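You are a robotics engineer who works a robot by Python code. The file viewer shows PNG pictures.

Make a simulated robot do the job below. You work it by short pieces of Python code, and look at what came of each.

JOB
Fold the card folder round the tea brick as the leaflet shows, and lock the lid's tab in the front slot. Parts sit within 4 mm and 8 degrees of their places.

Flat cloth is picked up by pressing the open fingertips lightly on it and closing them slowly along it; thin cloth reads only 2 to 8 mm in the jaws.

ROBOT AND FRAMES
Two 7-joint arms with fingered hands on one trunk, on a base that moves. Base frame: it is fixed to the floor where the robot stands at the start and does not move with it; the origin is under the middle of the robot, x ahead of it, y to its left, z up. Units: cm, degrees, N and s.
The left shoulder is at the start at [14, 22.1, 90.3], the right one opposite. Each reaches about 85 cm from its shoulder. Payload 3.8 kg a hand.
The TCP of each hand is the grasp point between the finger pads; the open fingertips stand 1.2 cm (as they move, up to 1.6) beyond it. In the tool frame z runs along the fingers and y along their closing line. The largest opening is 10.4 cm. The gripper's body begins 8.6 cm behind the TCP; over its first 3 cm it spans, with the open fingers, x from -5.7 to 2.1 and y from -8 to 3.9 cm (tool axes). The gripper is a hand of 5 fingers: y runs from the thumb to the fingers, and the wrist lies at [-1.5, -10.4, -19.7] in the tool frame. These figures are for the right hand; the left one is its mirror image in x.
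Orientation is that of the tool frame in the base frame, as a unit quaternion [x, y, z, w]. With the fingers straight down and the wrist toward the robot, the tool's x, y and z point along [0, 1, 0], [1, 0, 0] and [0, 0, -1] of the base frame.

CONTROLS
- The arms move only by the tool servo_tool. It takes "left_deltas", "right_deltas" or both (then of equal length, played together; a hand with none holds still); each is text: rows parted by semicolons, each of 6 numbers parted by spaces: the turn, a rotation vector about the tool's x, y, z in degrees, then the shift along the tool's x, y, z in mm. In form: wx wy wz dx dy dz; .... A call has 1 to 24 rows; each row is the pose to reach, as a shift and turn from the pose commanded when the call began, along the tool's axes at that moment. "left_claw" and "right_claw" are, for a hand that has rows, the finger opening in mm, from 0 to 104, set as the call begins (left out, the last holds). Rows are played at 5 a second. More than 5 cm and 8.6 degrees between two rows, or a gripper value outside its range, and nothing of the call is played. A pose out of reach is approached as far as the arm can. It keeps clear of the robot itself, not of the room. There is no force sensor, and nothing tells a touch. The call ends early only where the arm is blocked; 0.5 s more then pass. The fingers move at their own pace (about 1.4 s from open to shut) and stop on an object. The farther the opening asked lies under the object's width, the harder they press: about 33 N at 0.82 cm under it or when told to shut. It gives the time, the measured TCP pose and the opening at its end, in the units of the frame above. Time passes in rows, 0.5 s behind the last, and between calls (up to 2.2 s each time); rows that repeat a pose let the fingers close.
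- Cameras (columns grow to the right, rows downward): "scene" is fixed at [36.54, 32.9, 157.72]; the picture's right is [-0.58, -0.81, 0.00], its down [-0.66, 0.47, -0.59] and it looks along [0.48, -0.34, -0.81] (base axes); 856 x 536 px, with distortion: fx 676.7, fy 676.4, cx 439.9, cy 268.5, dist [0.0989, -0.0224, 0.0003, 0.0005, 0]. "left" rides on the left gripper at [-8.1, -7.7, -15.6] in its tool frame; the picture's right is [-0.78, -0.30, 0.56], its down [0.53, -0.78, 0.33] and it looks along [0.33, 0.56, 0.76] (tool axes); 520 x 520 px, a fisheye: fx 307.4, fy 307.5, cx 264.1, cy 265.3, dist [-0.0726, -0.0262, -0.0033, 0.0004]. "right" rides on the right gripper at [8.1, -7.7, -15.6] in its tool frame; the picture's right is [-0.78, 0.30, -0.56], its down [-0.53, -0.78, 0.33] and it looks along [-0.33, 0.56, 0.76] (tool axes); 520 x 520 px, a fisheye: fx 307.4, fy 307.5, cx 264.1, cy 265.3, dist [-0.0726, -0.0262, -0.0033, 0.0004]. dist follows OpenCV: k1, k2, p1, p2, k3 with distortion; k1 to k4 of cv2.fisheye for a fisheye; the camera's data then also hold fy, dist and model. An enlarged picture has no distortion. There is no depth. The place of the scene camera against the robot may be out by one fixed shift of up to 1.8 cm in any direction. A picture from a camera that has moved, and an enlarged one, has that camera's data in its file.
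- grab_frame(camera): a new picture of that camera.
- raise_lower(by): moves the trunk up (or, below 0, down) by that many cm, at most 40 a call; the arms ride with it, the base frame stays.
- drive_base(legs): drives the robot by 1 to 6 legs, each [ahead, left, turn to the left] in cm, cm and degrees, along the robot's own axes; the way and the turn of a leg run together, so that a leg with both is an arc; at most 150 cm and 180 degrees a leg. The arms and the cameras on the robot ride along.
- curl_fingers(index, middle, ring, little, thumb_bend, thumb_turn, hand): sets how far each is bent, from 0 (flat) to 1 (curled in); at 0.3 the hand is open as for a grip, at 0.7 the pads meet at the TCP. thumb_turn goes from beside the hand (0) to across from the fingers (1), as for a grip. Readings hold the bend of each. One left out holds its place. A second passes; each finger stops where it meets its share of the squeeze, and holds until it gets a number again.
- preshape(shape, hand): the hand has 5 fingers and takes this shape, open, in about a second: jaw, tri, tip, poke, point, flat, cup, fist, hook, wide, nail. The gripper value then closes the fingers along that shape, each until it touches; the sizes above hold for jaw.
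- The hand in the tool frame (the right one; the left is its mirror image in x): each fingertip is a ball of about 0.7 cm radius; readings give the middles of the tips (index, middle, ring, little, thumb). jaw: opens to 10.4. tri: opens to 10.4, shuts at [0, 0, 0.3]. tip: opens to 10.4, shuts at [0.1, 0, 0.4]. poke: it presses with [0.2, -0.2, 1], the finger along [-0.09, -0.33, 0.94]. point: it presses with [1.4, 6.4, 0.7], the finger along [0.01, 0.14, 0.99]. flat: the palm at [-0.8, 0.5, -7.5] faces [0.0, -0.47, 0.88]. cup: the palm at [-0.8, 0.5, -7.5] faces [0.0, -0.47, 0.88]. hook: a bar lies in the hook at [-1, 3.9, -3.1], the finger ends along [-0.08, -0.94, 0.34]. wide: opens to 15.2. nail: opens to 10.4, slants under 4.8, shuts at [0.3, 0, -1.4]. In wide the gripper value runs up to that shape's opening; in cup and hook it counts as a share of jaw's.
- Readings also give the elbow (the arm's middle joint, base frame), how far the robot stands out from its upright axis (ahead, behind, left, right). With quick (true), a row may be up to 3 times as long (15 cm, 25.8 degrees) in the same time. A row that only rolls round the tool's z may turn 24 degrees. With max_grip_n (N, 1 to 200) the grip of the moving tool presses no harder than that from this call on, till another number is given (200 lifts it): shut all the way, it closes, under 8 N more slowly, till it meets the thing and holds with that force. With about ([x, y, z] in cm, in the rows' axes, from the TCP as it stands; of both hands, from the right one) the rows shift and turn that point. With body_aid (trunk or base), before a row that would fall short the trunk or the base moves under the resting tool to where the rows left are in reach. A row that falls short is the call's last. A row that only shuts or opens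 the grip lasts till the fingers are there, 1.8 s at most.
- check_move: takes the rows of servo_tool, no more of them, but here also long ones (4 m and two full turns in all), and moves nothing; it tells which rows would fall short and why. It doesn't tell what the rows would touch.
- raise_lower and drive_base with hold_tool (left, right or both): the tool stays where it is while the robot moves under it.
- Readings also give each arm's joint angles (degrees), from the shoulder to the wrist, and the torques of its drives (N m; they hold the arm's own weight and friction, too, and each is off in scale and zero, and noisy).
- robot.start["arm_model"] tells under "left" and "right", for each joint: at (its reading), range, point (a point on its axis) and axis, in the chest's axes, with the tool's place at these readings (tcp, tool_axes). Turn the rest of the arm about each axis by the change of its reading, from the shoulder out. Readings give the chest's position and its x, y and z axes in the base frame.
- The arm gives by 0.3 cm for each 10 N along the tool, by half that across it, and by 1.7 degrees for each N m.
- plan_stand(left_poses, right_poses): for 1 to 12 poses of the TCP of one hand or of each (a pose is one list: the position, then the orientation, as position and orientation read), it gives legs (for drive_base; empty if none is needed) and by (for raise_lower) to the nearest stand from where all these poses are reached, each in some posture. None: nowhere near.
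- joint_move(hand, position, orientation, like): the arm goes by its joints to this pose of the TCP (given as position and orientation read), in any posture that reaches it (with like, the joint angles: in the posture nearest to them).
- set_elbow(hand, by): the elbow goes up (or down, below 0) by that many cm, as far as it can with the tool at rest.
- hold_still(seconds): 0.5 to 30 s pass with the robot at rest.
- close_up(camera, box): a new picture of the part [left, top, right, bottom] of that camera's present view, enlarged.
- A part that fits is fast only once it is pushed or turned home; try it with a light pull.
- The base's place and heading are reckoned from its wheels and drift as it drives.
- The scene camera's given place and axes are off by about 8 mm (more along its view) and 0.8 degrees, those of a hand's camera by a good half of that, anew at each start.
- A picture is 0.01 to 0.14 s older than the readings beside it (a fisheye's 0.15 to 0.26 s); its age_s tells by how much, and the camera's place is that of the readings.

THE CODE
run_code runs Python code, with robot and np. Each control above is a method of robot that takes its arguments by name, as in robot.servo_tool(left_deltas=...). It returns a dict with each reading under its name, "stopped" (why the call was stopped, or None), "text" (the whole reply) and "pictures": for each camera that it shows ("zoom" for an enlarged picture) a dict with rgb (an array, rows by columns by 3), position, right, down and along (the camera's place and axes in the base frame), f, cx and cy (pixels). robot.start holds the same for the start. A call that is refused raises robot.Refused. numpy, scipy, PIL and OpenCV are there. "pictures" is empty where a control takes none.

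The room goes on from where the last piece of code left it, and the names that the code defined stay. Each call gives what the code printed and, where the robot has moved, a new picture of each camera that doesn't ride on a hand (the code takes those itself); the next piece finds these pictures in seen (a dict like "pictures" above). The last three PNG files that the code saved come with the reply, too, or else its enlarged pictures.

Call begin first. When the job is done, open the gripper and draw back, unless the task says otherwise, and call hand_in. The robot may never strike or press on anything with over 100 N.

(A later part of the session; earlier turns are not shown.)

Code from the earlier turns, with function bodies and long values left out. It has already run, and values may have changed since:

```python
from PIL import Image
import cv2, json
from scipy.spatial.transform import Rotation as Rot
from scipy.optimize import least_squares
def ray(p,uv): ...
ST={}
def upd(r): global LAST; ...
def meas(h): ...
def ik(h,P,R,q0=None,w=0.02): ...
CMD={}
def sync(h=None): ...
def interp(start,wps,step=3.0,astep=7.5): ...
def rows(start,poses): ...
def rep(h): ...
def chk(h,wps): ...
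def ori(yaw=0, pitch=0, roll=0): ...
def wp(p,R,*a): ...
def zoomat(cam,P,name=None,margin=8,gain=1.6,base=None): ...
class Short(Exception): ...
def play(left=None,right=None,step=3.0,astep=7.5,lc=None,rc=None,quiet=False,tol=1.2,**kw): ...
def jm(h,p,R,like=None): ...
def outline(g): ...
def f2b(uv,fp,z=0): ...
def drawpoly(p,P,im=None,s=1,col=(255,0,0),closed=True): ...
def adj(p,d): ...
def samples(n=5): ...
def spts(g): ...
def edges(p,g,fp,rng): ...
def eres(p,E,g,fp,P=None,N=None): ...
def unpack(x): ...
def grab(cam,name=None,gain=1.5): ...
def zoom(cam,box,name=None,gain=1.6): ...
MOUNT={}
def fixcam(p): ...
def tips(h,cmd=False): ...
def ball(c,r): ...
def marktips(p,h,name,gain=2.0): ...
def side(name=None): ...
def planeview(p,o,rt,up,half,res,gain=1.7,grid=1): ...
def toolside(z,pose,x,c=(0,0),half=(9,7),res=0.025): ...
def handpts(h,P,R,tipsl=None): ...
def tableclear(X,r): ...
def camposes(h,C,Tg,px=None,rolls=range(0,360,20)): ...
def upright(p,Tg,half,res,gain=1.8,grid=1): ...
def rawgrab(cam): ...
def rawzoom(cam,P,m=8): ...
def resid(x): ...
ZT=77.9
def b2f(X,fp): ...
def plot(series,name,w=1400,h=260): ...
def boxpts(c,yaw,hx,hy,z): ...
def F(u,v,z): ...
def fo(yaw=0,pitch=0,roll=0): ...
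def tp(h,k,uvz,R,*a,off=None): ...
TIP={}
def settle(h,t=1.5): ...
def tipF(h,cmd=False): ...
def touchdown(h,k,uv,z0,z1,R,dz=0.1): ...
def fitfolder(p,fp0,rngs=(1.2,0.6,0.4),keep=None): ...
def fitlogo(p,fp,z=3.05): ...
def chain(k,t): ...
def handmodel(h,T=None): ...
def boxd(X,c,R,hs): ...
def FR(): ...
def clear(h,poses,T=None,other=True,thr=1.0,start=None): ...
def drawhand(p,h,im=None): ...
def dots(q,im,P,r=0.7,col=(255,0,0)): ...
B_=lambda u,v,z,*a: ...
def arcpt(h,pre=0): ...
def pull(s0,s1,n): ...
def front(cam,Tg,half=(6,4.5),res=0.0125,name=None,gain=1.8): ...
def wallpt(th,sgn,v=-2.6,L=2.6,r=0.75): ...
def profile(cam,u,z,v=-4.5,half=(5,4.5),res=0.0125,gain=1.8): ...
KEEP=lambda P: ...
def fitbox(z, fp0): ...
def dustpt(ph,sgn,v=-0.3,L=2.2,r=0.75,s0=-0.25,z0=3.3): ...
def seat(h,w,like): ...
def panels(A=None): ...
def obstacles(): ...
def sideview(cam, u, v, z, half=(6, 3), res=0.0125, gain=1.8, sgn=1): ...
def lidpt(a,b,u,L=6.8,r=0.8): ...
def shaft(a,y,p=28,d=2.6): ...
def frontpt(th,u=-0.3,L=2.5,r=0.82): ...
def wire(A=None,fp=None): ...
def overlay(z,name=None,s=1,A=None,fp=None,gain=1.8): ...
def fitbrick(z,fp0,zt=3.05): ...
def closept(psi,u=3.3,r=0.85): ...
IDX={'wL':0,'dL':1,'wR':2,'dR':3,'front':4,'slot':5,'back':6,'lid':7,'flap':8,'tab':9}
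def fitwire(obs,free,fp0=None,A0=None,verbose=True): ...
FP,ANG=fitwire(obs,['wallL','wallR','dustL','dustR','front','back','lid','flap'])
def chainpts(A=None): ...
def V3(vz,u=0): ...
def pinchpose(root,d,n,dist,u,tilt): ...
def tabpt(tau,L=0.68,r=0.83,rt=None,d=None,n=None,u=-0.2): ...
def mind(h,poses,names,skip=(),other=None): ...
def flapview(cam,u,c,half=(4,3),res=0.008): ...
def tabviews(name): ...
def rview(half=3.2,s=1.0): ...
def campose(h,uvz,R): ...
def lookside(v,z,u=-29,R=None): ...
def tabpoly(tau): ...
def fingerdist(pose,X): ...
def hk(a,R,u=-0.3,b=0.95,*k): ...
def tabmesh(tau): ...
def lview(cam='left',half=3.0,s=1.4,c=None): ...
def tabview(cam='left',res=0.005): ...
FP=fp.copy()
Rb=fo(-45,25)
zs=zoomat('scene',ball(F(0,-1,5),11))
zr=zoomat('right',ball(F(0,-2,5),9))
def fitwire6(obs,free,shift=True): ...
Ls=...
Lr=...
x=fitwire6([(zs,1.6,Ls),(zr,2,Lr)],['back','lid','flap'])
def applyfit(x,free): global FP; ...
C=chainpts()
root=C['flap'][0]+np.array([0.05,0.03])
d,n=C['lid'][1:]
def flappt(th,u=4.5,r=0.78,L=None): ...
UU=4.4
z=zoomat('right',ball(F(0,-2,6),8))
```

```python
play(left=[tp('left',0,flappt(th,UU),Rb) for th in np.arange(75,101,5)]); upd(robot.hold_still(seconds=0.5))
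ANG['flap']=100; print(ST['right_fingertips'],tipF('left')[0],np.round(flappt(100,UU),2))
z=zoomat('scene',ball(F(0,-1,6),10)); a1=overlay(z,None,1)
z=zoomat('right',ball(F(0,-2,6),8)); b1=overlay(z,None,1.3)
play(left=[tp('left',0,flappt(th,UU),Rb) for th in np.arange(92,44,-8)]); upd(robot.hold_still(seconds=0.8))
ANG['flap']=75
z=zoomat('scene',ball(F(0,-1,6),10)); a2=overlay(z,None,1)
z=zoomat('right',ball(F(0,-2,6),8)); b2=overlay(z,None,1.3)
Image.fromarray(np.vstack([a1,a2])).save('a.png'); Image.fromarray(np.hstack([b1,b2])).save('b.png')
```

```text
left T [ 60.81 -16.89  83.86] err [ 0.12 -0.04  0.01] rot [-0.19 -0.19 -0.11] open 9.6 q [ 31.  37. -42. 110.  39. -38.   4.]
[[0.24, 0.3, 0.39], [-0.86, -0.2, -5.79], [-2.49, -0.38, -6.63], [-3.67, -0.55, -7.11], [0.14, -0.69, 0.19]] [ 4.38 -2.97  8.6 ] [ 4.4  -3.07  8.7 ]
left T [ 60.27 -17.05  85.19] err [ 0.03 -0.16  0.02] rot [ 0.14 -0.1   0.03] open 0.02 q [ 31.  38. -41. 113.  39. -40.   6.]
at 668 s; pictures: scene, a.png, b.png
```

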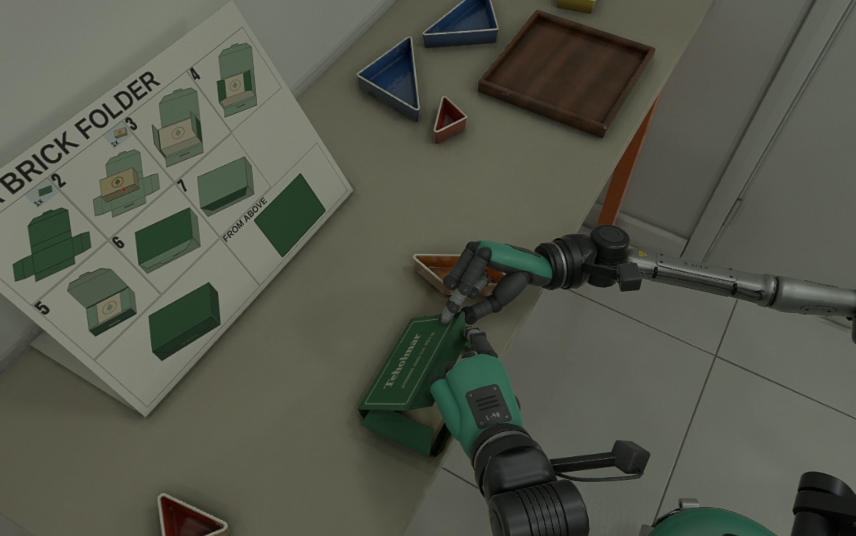

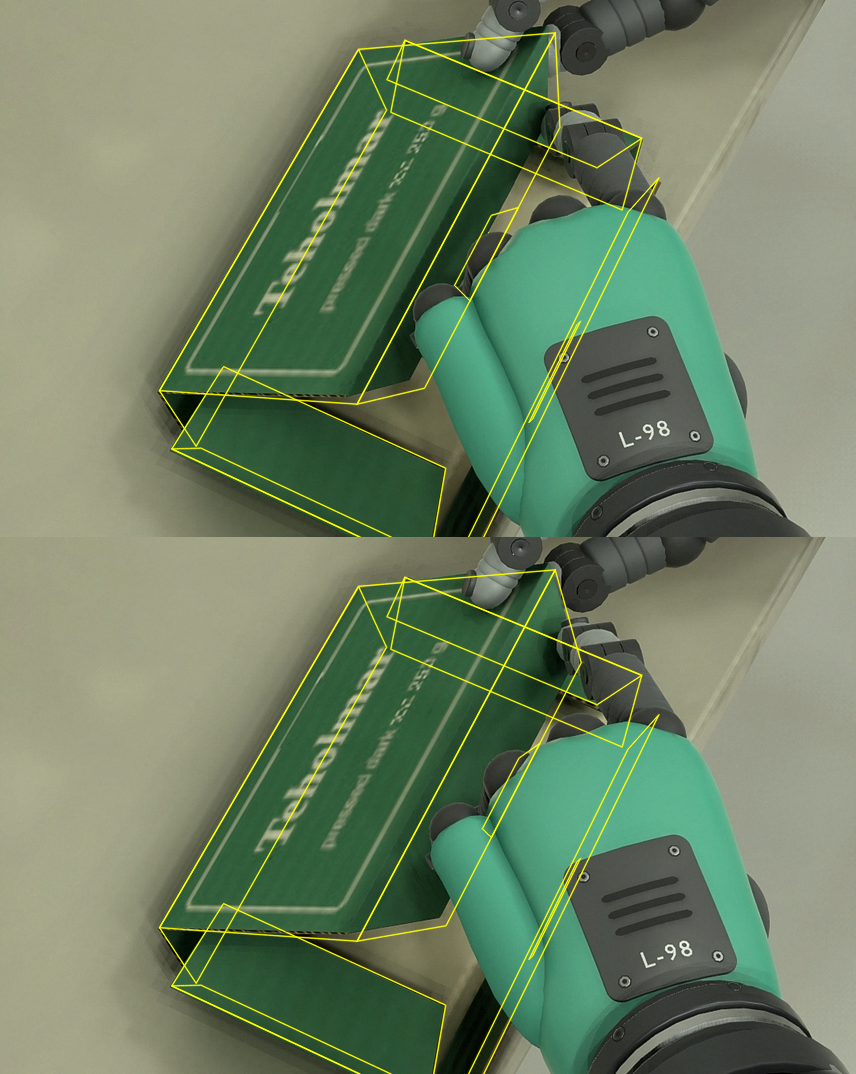

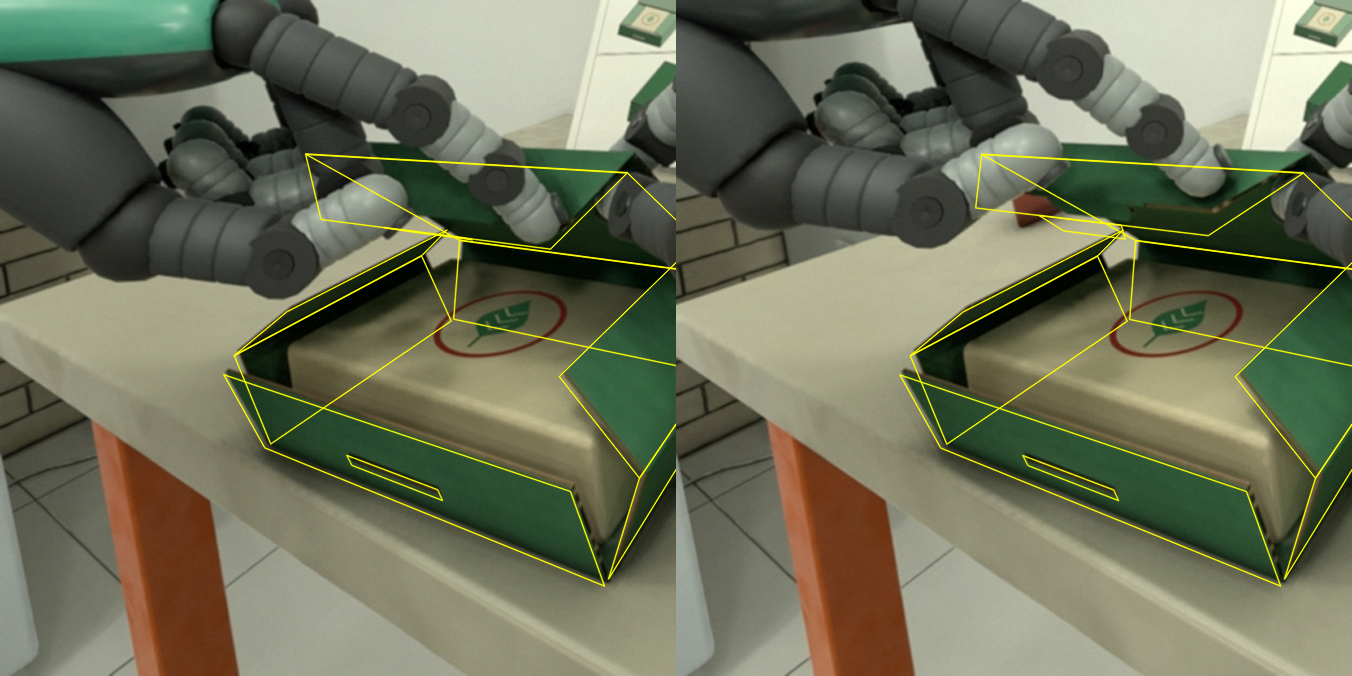

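```python
play(left=[tp('left',0,flappt(20,UU,L=2.6),Rb),tp('left',0,(-2,-7,15),Rb),tp('left',0,(-14,-9,15),Rb)]); settle('left',0.5)
zs=zoomat('scene',ball(F(0,-1,5),11)); Image.fromarray(cv2.resize(np.clip(zs['rgb']*2.0,0,255).astype(np.uint8),None,fx=1.6,fy=1.6,interpolation=cv2.INTER_CUBIC)).save('a.png')
zr=zoomat('right',ball(F(0,-2,5),9)); Image.fromarray(cv2.resize(np.clip(zr['rgb']*2.0,0,255).astype(np.uint8),None,fx=2,fy=2,interpolation=cv2.INTER_CUBIC)).save('b.png')
zl=zoomat('left',ball(F(0,-1,5),9)); Image.fromarray(cv2.resize(np.clip(zl['rgb']*2.0,0,255).astype(np.uint8),None,fx=2,fy=2,interpolation=cv2.INTER_CUBIC)).save('c.png')
```

```text
left T [53.37  1.12 90.07] err [-0.08  0.05 -0.08] rot [ 0.07 -0.34  0.05] open 0.02 q [ 10.  92. -25. 127.  97.  -9. -22.]
left [-1.42  6.26 -0.07  1.02 -0.67 -5.67  2.54 -0.87 -6.19  3.66 -0.93 -6.72 -1.74  3.12 -2.63]
at 670 s; pictures: scene, a.png, b.png, c.png
```

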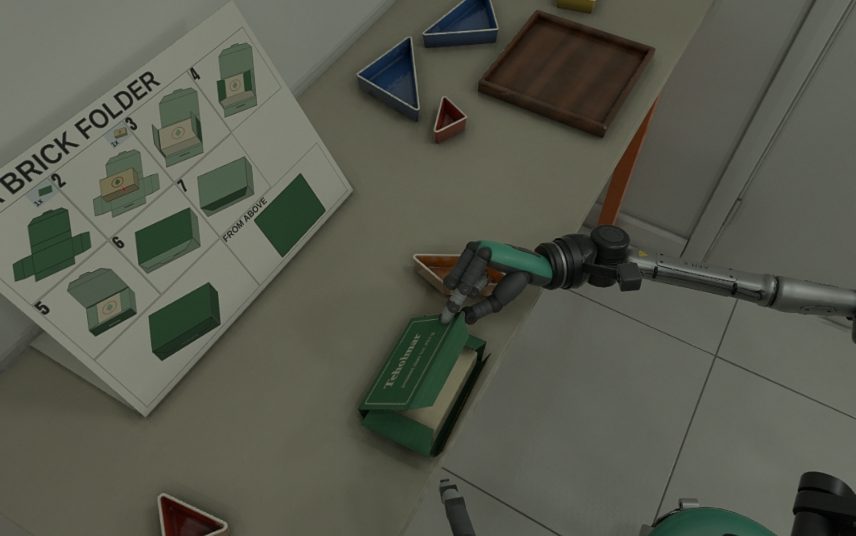

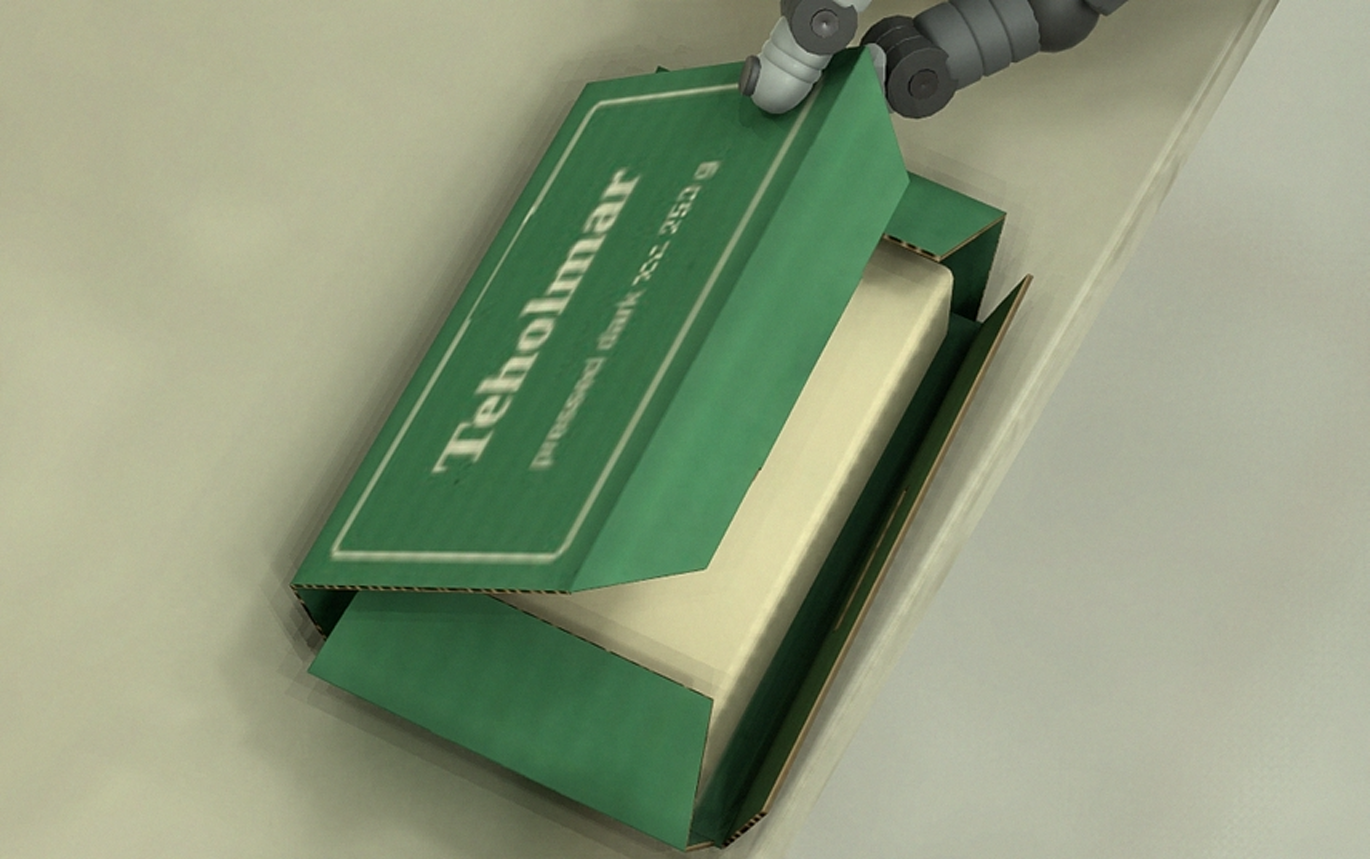

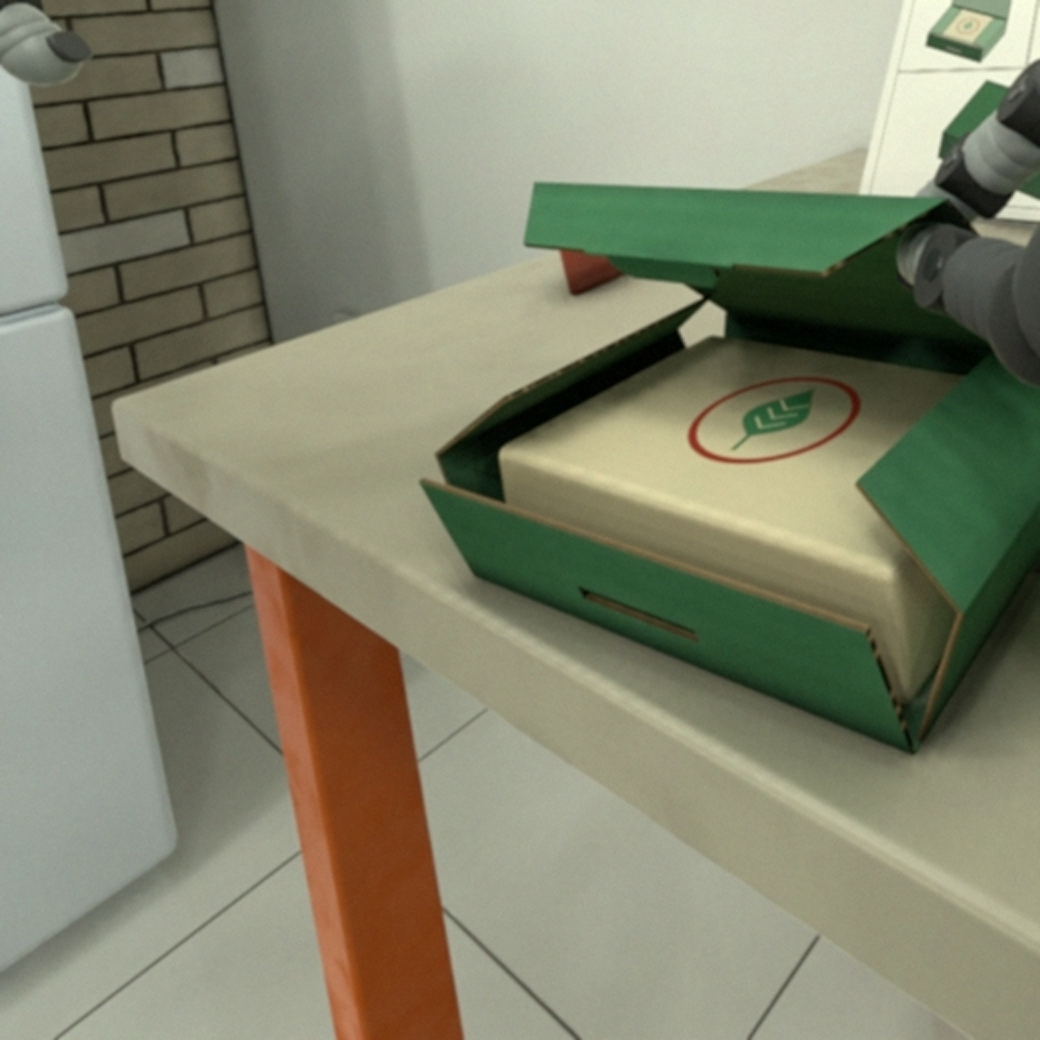

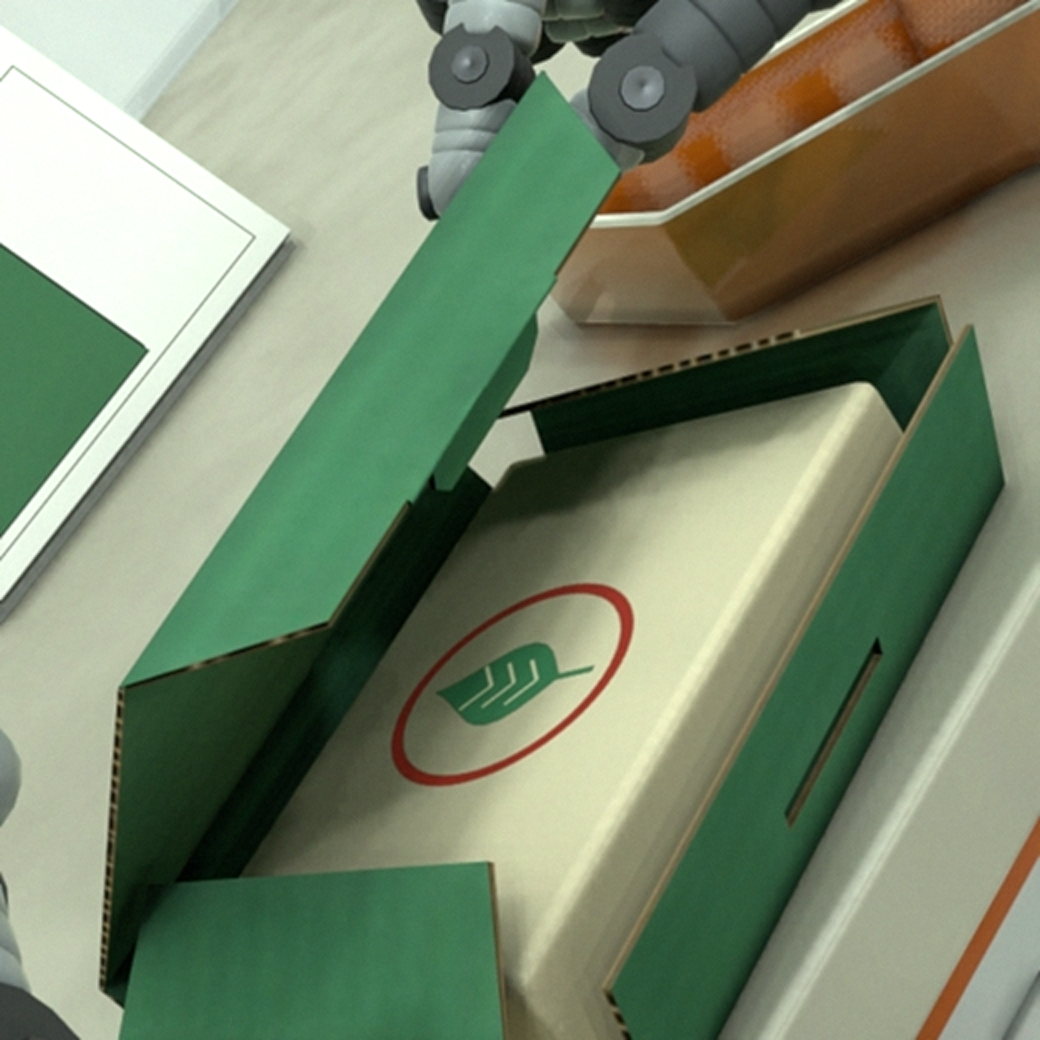

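```python
Ls=[(('lid',0),(291,585)),(('lid',1),(572,591)),(('lid',2),(866,46)),(('lid',3),(586,82)),(('flap',1),(707,568)),(('flap',2),(909,180)),(('wL',2),(308,671)),(('dL',1),(712,699)),(('wL',1),(687,851)),(('front',1),(764,812)),(('front',2),(1030,276)),(('wR',1),(1005,213)),(('dR',1),(940,259))]
Lr=[(('front',0),(477,575)),(('front',1),(421,481)),(('front',2),(868,628)),(('front',3),(913,752)),(('wR',1),(960,612)),(('dR',1),(859,484)),(('wL',1),(436,454)),(('dL',1),(509,396)),(('flap',1),(526,245)),(('flap',2),(825,272)),(('lid',2),(945,199)),(('lid',1),(534,183))]
Ll=[(('lid',0),(103,989)),(('lid',1),(121,688)),(('lid',2),(542,72)),(('flap',1),(328,625)),(('flap',2),(620,172)),(('front',1),(609,992)),(('front',2),(970,325)),(('front',3),(1004,484)),(('dL',1),(491,864)),(('wR',1),(939,298))]
fr=['back','lid','flap']
x=fitwire6([(zs,1.6,Ls),(zr,2,Lr)],fr); x=fitwire6([(zs,1.6,Ls),(zl,2,Ll)],fr)
fpl,Al=fitwire([(zl,2,Ll)],fr+['front']); fitlogo(zl,fpl)
fps,As=fitwire([(zs,1.6,Ls)],fr+['front'])
```

```text
shift [-0.05 -0.01  0.02] rot uvz [ 0.2  0.1 -0.2] {'back': 74.3, 'lid': 62.1, 'flap': 73.4} cam [-0.2   0.02 -0.07] res [0.01 0.05 0.03 0.04 0.03 0.02 0.01 0.05 0.02 0.04 0.06 0.04 0.04 0.04 0.06 0.05 0.03 0.02 0.08 0.04 0.12 0.04 0.05 0.07 0.04]
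shift [-0.05 -0.05  0.01] rot uvz [-0.2  0.1 -0.3] {'back': 74.1, 'lid': 62.5, 'flap': 72.7} cam [ 0.11 -0.02  0.07] res [0.01 0.08 0.02 0.06 0.04 0.02 0.02 0.04 0.02 0.03 0.06 0.05 0.02 0.07 0.02 0.01 0.05 0.03 0.03 0.02 0.   0.02 0.05]
T [ 66.4  -16.94] 3.7 {'back': np.float64(73.9), 'lid': np.float64(62.6), 'flap': np.float64(74.1), 'front': np.float64(74.4)} res [0.09 0.02 0.06 0.02 0.02 0.01 0.01 0.02 0.04 0.01]
logo [0.16 0.3  2.19] 4897
T [ 66.58 -17.05] 3.9 {'back': np.float64(74.1), 'lid': np.float64(62.5), 'flap': np.float64(71.1), 'front': np.float64(73.9)} res [0.   0.08 0.01 0.03 0.03 0.02 0.01 0.04 0.02 0.04 0.06 0.03 0.04]
at 670 s; pictures: none, as the robot has not moved
```

```python
p=F(-0.05,-0.03,0); FP=np.array([p[0],p[1],FP[2]-0.25,ZT]); ANG.update(back=72,lid=62.5,flap=73,front=74.2)
play(right=[CMD['right']],rc=34); settle('right',0.8)
P0,R0=CMD['right']; path=[(P0-R0[:,2]*4+FR()[:,0]*1.0,R0,1.2),(P0-R0[:,2]*6+FR()[:,0]*2+np.array([0,0,9.]),R0)]
clear('right',path,thr=1.0); play(right=path)
upd(robot.preshape(shape='point',hand='right')); upd(robot.preshape(shape='tip',hand='left'))
play(left=[CMD['left']],lc=104); settle('left',1.5); settle('right',0.5)
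zs=zoomat('scene',ball(F(0,-1,5),11)); overlay(zs,'a.png',1.6)
```

```text
right T [ 66.7  -22.97  86.82] err [-0.13  0.17 -0.07] rot [0.13 0.03 0.01] open 3.4 q [ 22.  16. -18.  81. -57.  34. 118.]
right [-0.02  2.42  0.44 -0.74 -0.43 -4.81 -2.48 -0.71 -5.47 -3.51 -0.9  -6.1   0.08 -2.54  0.34]
right clearance {}
right T [ 65.22 -30.38  98.12] err [-0.    0.11  0.18] rot [ 0.01 -0.04 -0.02] open 3.4 q [ 22.  36. -17. 100. -56.  28. 140.]
left T [53.37  1.1  90.08] err [-0.08  0.03 -0.07] rot [ 0.14 -0.1   0.03] open 10.02 q [ 10.  92. -25. 127.  97.  -9. -21.]
left [ 0.05  5.91  0.15  0.91 -0.39 -4.76  2.49 -0.7  -5.56  3.59 -0.79 -6.2  -0.02 -5.98  0.12]
right [ 1.42  6.23  0.   -0.85 -0.67 -5.79 -2.49 -0.84 -6.3  -3.66 -1.09 -6.7   1.78  3.1  -2.73]
at 680 s; pictures: scene, a.png
```

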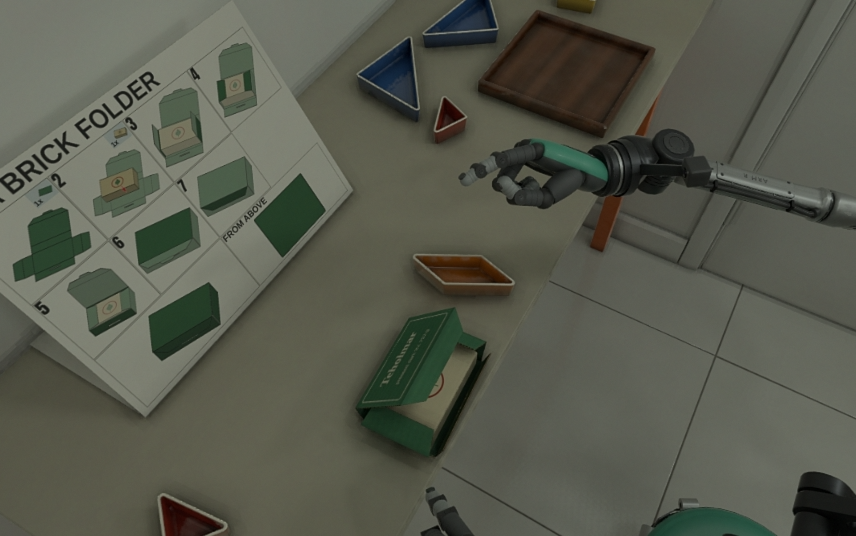

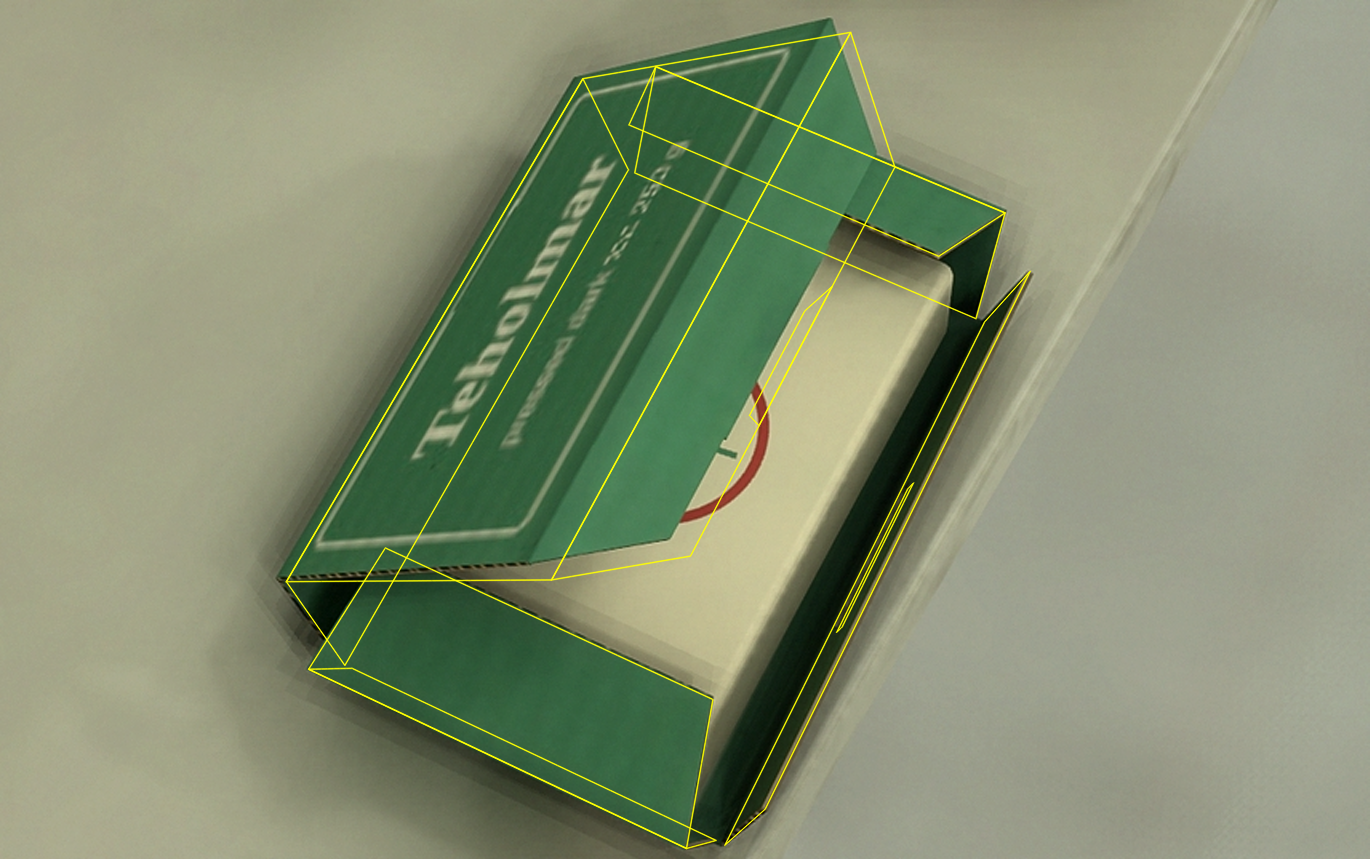

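```python
ANG.update(back=69.5,lid=62,flap=73)
def strad(t,u=-6.15,z=1.6,vc=-0.15,yaw=0):
    U,V=FR()[:,0],FR()[:,1]; Z=np.array([0,0,1.]); t=np.radians(t); zz=U*np.sin(t)-Z*np.cos(t); R=np.c_[np.cross(V,zz),V,zz]; R=Rot.from_euler('z',yaw,degrees=True).as_matrix()@R
    return F(u,vc,z)-R@np.array([0,0,0.2]),R
def flapedge(A):
    C=chainpts(A); r,dd,_=C['flap']; P=[F(-(6.79-0.9*l),*(r+dd*l)) for l in np.linspace(0,2.21,12)]; r2,d2,_=C['lid']; P+=[F(-6.79,*(r2+d2*l)) for l in np.linspace(0,9.28,20)]; return np.array(P)
T90=np.array(TIP['left']); T90[0]=[0.05,5.2,0.3]; T90[4]=[0,-5.3,0.25]
X0,r0,lab0=handmodel('left',T90)
for t in(45,55,62):
    w=strad(t); X=w[0]+X0@w[1].T; out=[]
    for b,l,f in((92,58,73),(92,74,73),(92,82,73),(92,88,73),(92,88,90)):
        E=flapedge(dict(ANG,back=b,lid=l,flap=f)); D=np.linalg.norm(X[:,None]-E[None],axis=2)-r0[:,None]-0.075; j,k=np.unravel_index(D.argmin(),D.shape); out.append((round(float(D.min()),2),lab0[j],int(k)))
    print(t,out,[(ik('left',*w,lk)[0].round().tolist(),round(ik('left',*w,lk)[1],1)) for lk in(None,[20,55,-25,105,80,-35,-20])])
    A0=dict(ANG); ANG.update(wall=58,dust=112,back=92,lid=88,front=93); clear('left',[w],T=T90,start=w,thr=0.7); ANG.update(A0)
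Rc=fo(22,-6)
def lidpt(psi,a,u=1.5,L=None,r=0.78):
    L=8.6-0.78*np.radians(psi-131) if L is None else L; a,c=np.radians(a),np.radians(psi)
    return (u,4.37+3.52*np.cos(a)+L*np.cos(c)+r*np.sin(c),0.1+3.52*np.sin(a)+L*np.sin(c)-r*np.cos(c))
for psi,a in((120,69),(131,69.5),(150,78),(166,92),(180,92)):
    w=tp('right',0,lidpt(psi,a),Rc); A0=dict(ANG); ANG.update(back=a,lid=max(psi,131)-a); print(psi,np.round(lidpt(psi,a),2),ik('right',*w)[0].round(),round(ik('right',*w)[1],1),end=' '); clear('right',[w],start=w,other=strad(55),thr=0.8); ANG.update(A0)
```

```text
45 [(0.62, 'i2', 12), (0.62, 'i2', 12), (0.49, 't2', 4), (0.03, 't3', 6), (0.13, 't3T', 7)] [([31.0, 35.0, -35.0, 92.0, 55.0, -38.0, 42.0], np.float64(0.0)), ([25.0, 27.0, -24.0, 92.0, 52.0, -45.0, 35.0], np.float64(0.0))]
left clearance {('brick', 'i3'): 0.4, ('brick', 'i3T'): 0.32, ('wallL', 'm1'): 0.18, ('wallL', 'm2'): 0.11, ('wallL', 'm3'): 0.56, ('dustL', 'i2'): 0.59, ('dustL', 'm1'): 0.15, ('dustL', 'm2'): 0.09, ('dustL', 'm3'): 0.53, ('front', 't2'): 0.66, ('front', 't3'): 0.18, ('front', 't3T'): -0.06, ('back', 'i2'): 0.37, ('back', 'i3'): 0.06, ('back', 'i3T'): -0.03, ('lid', 'i2'): 0.67, ('lid', 't2'): 0.33, ('lid', 't3'): 0.53, ('flap', 't2'): 0.63, ('flap', 't3'): -0.21, ('flap', 't3T'): -0.44}
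55 [(0.84, 'i2', 12), (0.84, 'i2', 12), (0.75, 't2', 4), (0.07, 't3T', 7), (0.12, 't3T', 7)] [([32.0, 39.0, -40.0, 88.0, 76.0, -27.0, 32.0], np.float64(0.0)), ([25.0, 30.0, -26.0, 88.0, 69.0, -36.0, 27.0], np.float64(0.0))]
left clearance {('table', 'l1'): 0.62, ('brick', 'i3'): 0.4, ('brick', 'i3T'): 0.32, ('wallL', 'i2'): 0.51, ('wallL', 'm1'): 0.23, ('wallL', 'm2'): 0.18, ('wallL', 'm3'): 0.57, ('dustL', 'i2'): 0.57, ('dustL', 'm1'): 0.28, ('dustL', 'm2'): 0.24, ('dustL', 'm3'): 0.61, ('front', 't3'): 0.18, ('front', 't3T'): -0.06, ('back', 'i2'): 0.45, ('back', 'i3'): 0.06, ('back', 'i3T'): -0.03, ('lid', 't2'): 0.47, ('lid', 't3'): 0.64, ('flap', 't3'): -0.15, ('flap', 't3T'): -0.45}
62 [(0.99, 'i2', 12), (0.99, 'i2', 12), (0.81, 't3T', 10), (0.07, 't3T', 7), (0.12, 't3T', 7)] [([34.0, 41.0, -45.0, 84.0, 100.0, -20.0, 16.0], np.float64(0.0)), ([25.0, 32.0, -28.0, 84.0, 86.0, -31.0, 17.0], np.float64(0.0))]
left clearance {('table', 'r1'): 0.36, ('table', 'r2'): 0.53, ('table', 'l1'): -0.2, ('table', 'l2'): -0.05, ('table', 'l3'): 0.21, ('brick', 'i3'): 0.41, ('brick', 'i3T'): 0.32, ('wallL', 'i2'): 0.43, ('wallL', 'i3'): 0.63, ('wallL', 'm1'): 0.41, ('wallL', 'm2'): 0.38, ('wallL', 't2'): 0.6, ('dustL', 'i2'): 0.57, ('dustL', 'm1'): 0.48, ('dustL', 'm2'): 0.45, ('front', 't3'): 0.17, ('front', 't3T'): -0.06, ('back', 'i2'): 0.51, ('back', 'i3'): 0.06, ('back', 'i3T'): -0.03, ('lid', 't2'): 0.6, ('flap', 't3'): -0.12, ('flap', 't3T'): -0.45}
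120 [ 1.5   1.93 11.35] [  42.   -4.  -16.   93. -163.   96.  171.] 3.7 right clearance {}
131 [ 1.5   0.55 10.4 ] [  39.   -3.  -16.   96. -163.   96.  171.] 3.9 right clearance {('lid', 'i3'): 0.38, ('lid', 'i3T'): 0.02, ('flap', 'i3'): 0.53, ('flap', 'i3T'): 0.32}
150 [ 1.5  -1.73  8.39] [  33.   -2.  -16.  101. -163.   95.  171.] 4.1 right clearance {('lid', 'i3'): 0.44, ('lid', 'i3T'): 0.02, ('flap', 'i3'): 0.75, ('flap', 'i3T'): 0.5}
166 [ 1.5  -3.45  6.34] [  29.   -1.  -17.  105. -163.   93.  171.] 4.3 right clearance {('lid', 'i3'): 0.46, ('lid', 'i3T'): 0.02, ('flap', 'i3T'): 0.67}
180 [ 1.5  -3.69  4.4 ] [  27.    0.  -17.  104. -163.   90.  171.] 4.2 right clearance {('brick', 'i3T'): 0.67, ('lid', 'i3'): 0.45, ('lid', 'i3T'): 0.02}
at 680 s; pictures: none, as the robot has not moved
```

```python
seeds=[ST['right_joint angles'],[30,55,-35,105,80,-35,-20],[30,40,-40,100,-80,35,140],[40,60,-60,90,100,-40,-60]]
for yaw in(45,60,75,90,105):
  for pit in(15,28):
    R=fo(yaw,pit); w=tp('right',0,lidpt(170,90,3.0),R); res=[]
    for sd in seeds:
        q,e=ik('right',*w,sd); res.append((q.round().astype(int).tolist(),round(float(e),1)))
    ms=[]
    for psi,a in((131,69.5),(150,78),(180,92)):
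        ww=tp('right',0,lidpt(psi,a,3.0),R); A0=dict(ANG); ANG.update(back=a,lid=psi-a); ms.append(float(mind('right',[ww],['lid','flap','dustR','wallR','dish','table'],skip=('i3',))[0])); ANG.update(A0)
    print(yaw,pit,'cam',b2f(w[0]+R@MOUNT['right'][0],FP)[0].round(1),ms,res[0],res[1])
```

```text
45 15 cam [ 10.6 -20.5  17.3] [1.14, 1.4, 1.69] ([31, 34, -35, 106, -128, 52, 167], 0.0) ([37, 40, -44, 106, 54, -47, -7], 0.0)
45 28 cam [ 12.2 -22.   13. ] [0.84, 1.19, 1.59] ([21, 33, -30, 104, -120, 37, 153], 0.0) ([28, 41, -41, 104, 62, -29, -19], 0.0)
60 15 cam [ 14.8 -18.   17.3] [1.17, 1.41, 1.32] ([43, 37, -44, 94, -102, 52, 144], 0.0) ([45, 39, -46, 94, 79, -50, -36], 0.0)
60 28 cam [ 16.7 -19.   13. ] [0.63, 0.81, 1.07] ([35, 37, -40, 91, -87, 41, 125], 0.0) ([34, 36, -38, 91, 92, -42, -55], 0.0)
75 15 cam [ 18.2 -14.4  17.3] [1.02, 1.18, 1.0] ([52, 32, -46, 78, -87, 62, 121], 0.0) ([50, 31, -44, 78, 91, -64, -59], 0.0)
75 28 cam [ 20.2 -15.   13. ] [0.2, 0.32, 0.53] ([45, 30, -39, 73, -76, 60, 105], 0.0) ([43, 28, -35, 73, 100, -62, -74], 0.0)
90 15 cam [ 20.5 -10.1  17.3] [1.06, 1.28, 1.0] ([61, 22, -47, 57, -81, 77, 102], 0.0) ([59, 21, -42, 57, 94, -79, -78], 0.0)
90 28 cam [ 22.6 -10.1  13. ] [0.33, 0.57, 0.44] ([58, 19, -41, 47, -73, 79, 89], 0.0) ([56, 17, -34, 47, 101, -81, -90], 0.0)
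105 15 cam [21.6 -5.4 17.3] [1.26, 1.52, 0.98] ([78, 2, -48, 12, -83, 92, 74], 0.1) ([77, 2, -37, 13, 86, -93, -106], 0.1)
105 28 cam [23.7 -4.8 13. ] [1.08, 1.08, 0.42] ([75, 5, -53, 11, -66, 93, 68], 2.0) ([74, 5, -50, 11, 111, -94, -112], 2.0)
at 680 s; pictures: none, as the robot has not moved
```

```python
Rc=fo(60,22); UR=2.5
path=[tp('right',0,(6,3,17),Rc),tp('right',0,lidpt(118,69,UR),Rc),tp('right',0,lidpt(127,69,UR),Rc,0.6)]
clear('right',path); play(right=path); settle('right',0.6)
aof=lambda psi: 69.5+(psi-131)*0.5
play(right=[tp('right',0,lidpt(p_,aof(p_),UR),Rc) for p_ in np.arange(130,149,2.0)]); upd(robot.hold_still(seconds=0.5))
ANG.update(back=aof(148),lid=148-aof(148))
zs=zoomat('scene',ball(F(0,-1,4),11)); overlay(zs,'a.png',1.4)
zr=zoomat('right',ball(F(0,-1,4),9)); overlay(zr,'b.png',1.8)
```

```text
right clearance {('lid', 'i3'): 0.96, ('lid', 'i3T'): 0.71, ('flap', 'i3T'): 0.96}
right T [ 66.58 -25.26  86.35] err [0.06 0.02 0.02] rot [ 0.02 -0.05 -0.2 ] open 0.0 q [ 52.  36. -48.  86. -90.  47. 138.]
right [ 1.42  6.23  0.   -0.85 -0.67 -5.79 -2.49 -0.84 -6.3  -3.66 -1.09 -6.7   1.78  3.1  -2.73]
right T [ 63.8  -25.52  84.17] err [-0.1  -0.06 -0.04] rot [ 0.02 -0.05 -0.2 ] open 0.0 q [ 48.  40. -49.  91. -91.  44. 138.]
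at 687 s; pictures: scene, a.png, b.png
```

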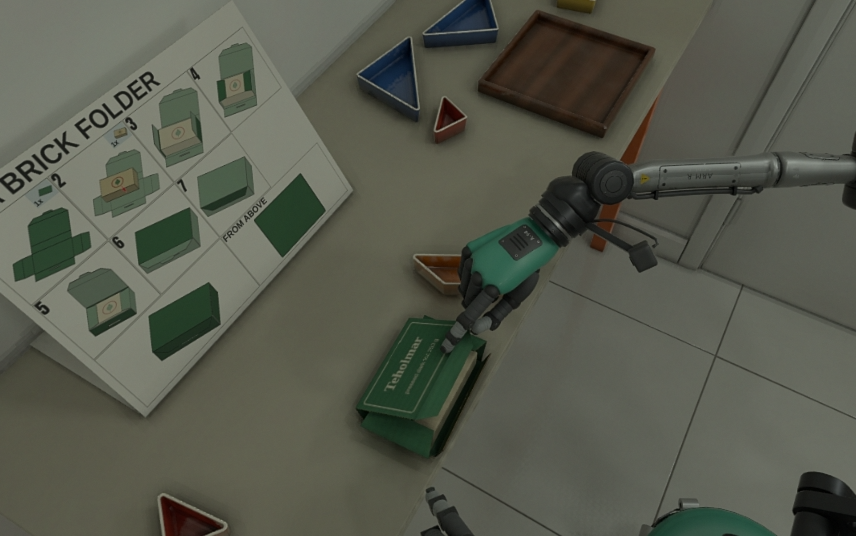

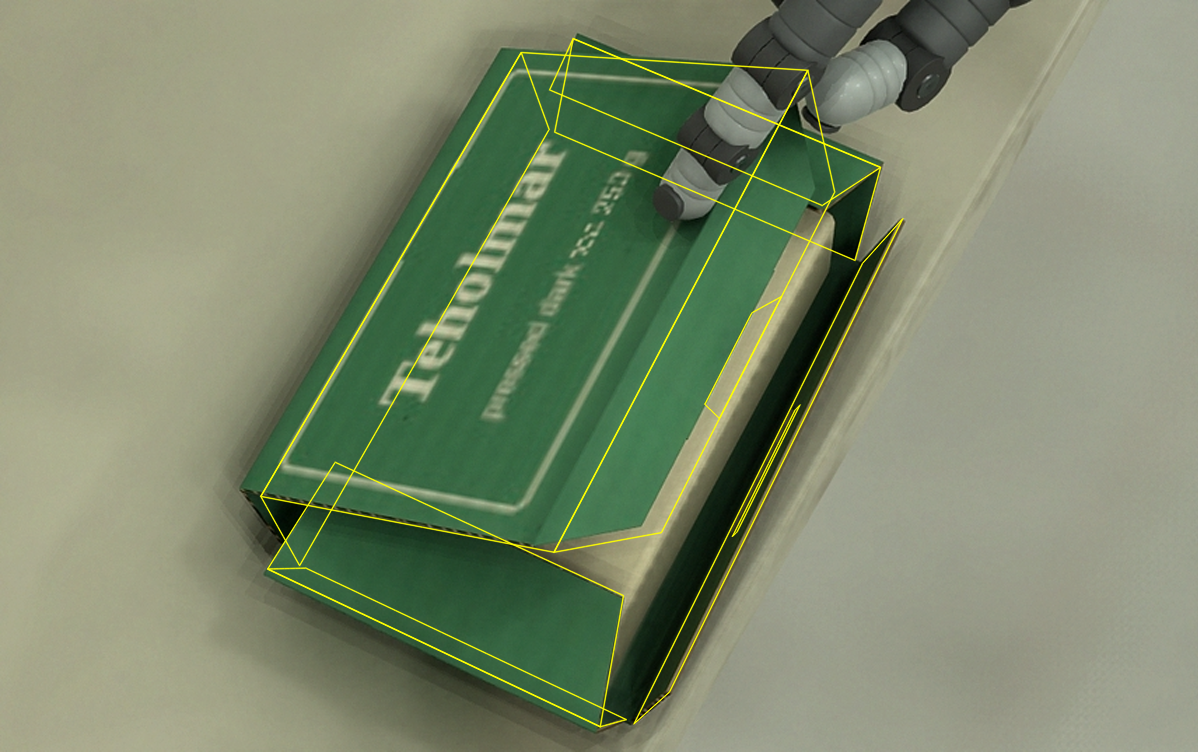

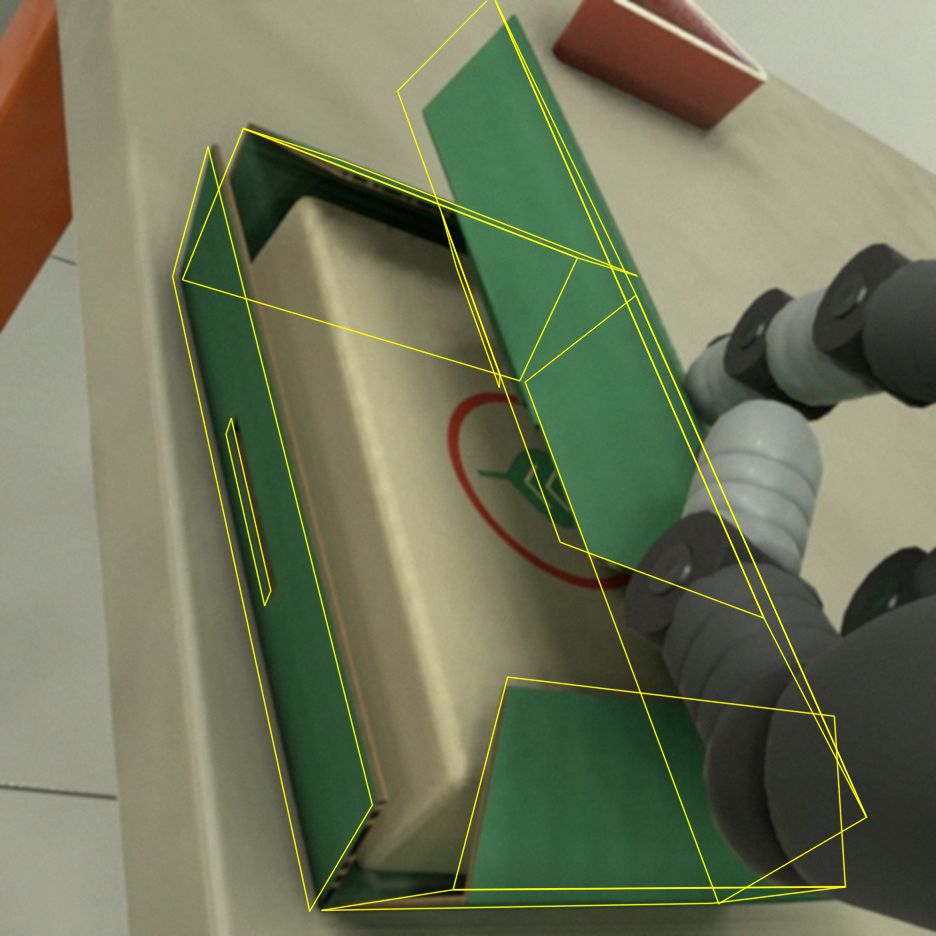

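```python
ANG.update(back=71.5,lid=76,wall=66)
ST_=lambda u,z=1.5,vc=-0.13: strad(52,u,z,vc)
path=[ST_(-15,10,-3),ST_(-11,3),ST_(-8.2)+(1.0,)]
clear('left',path+[ST_(-6.3)],thr=0.8)
play(left=path); settle('left',0.6); print(tipF('left')[[0,4]])
zs=zoomat('scene',ball(F(-4,0,3),10)); overlay(zs,'a.png',1.4)
zl=zoomat('left',ball(F(-6,0,2),8)); overlay(zl,'b.png',1.8)
zr=zoomat('right',ball(F(-3,-3,3),7)); overlay(zr,'c.png',1.8)
```

```text
left clearance {('front', 't3'): 0.15, ('front', 't3T'): 0.07, ('back', 'i3'): 0.08, ('back', 'i3T'): 0.14, ('wallL', 'm1'): 0.7, ('wallL', 'm2'): 0.66, ('dustL', 'm1'): 0.73, ('dustL', 'm2'): 0.7, ('front', 't2'): 0.37, ('back', 'i2'): 0.32, ('lid', 'i2'): 0.49, ('lid', 'i3'): 0.55}
left T [65.83 -8.68 79.53] err [-0.05  0.04  0.01] rot [ 0.06  0.01 -0.12] open 10.02 q [ 32.  41. -39.  89.  75. -29.  32.]
left [ 0.05  5.91  0.15  0.91 -0.39 -4.76  2.47 -0.7  -5.57  3.59 -0.79 -6.2  -0.02 -5.98  0.12]
[[-8.3   5.73  1.49]
 [-8.31 -6.16  1.58]]
at 691 s; pictures: scene, a.png, b.png, c.png
```

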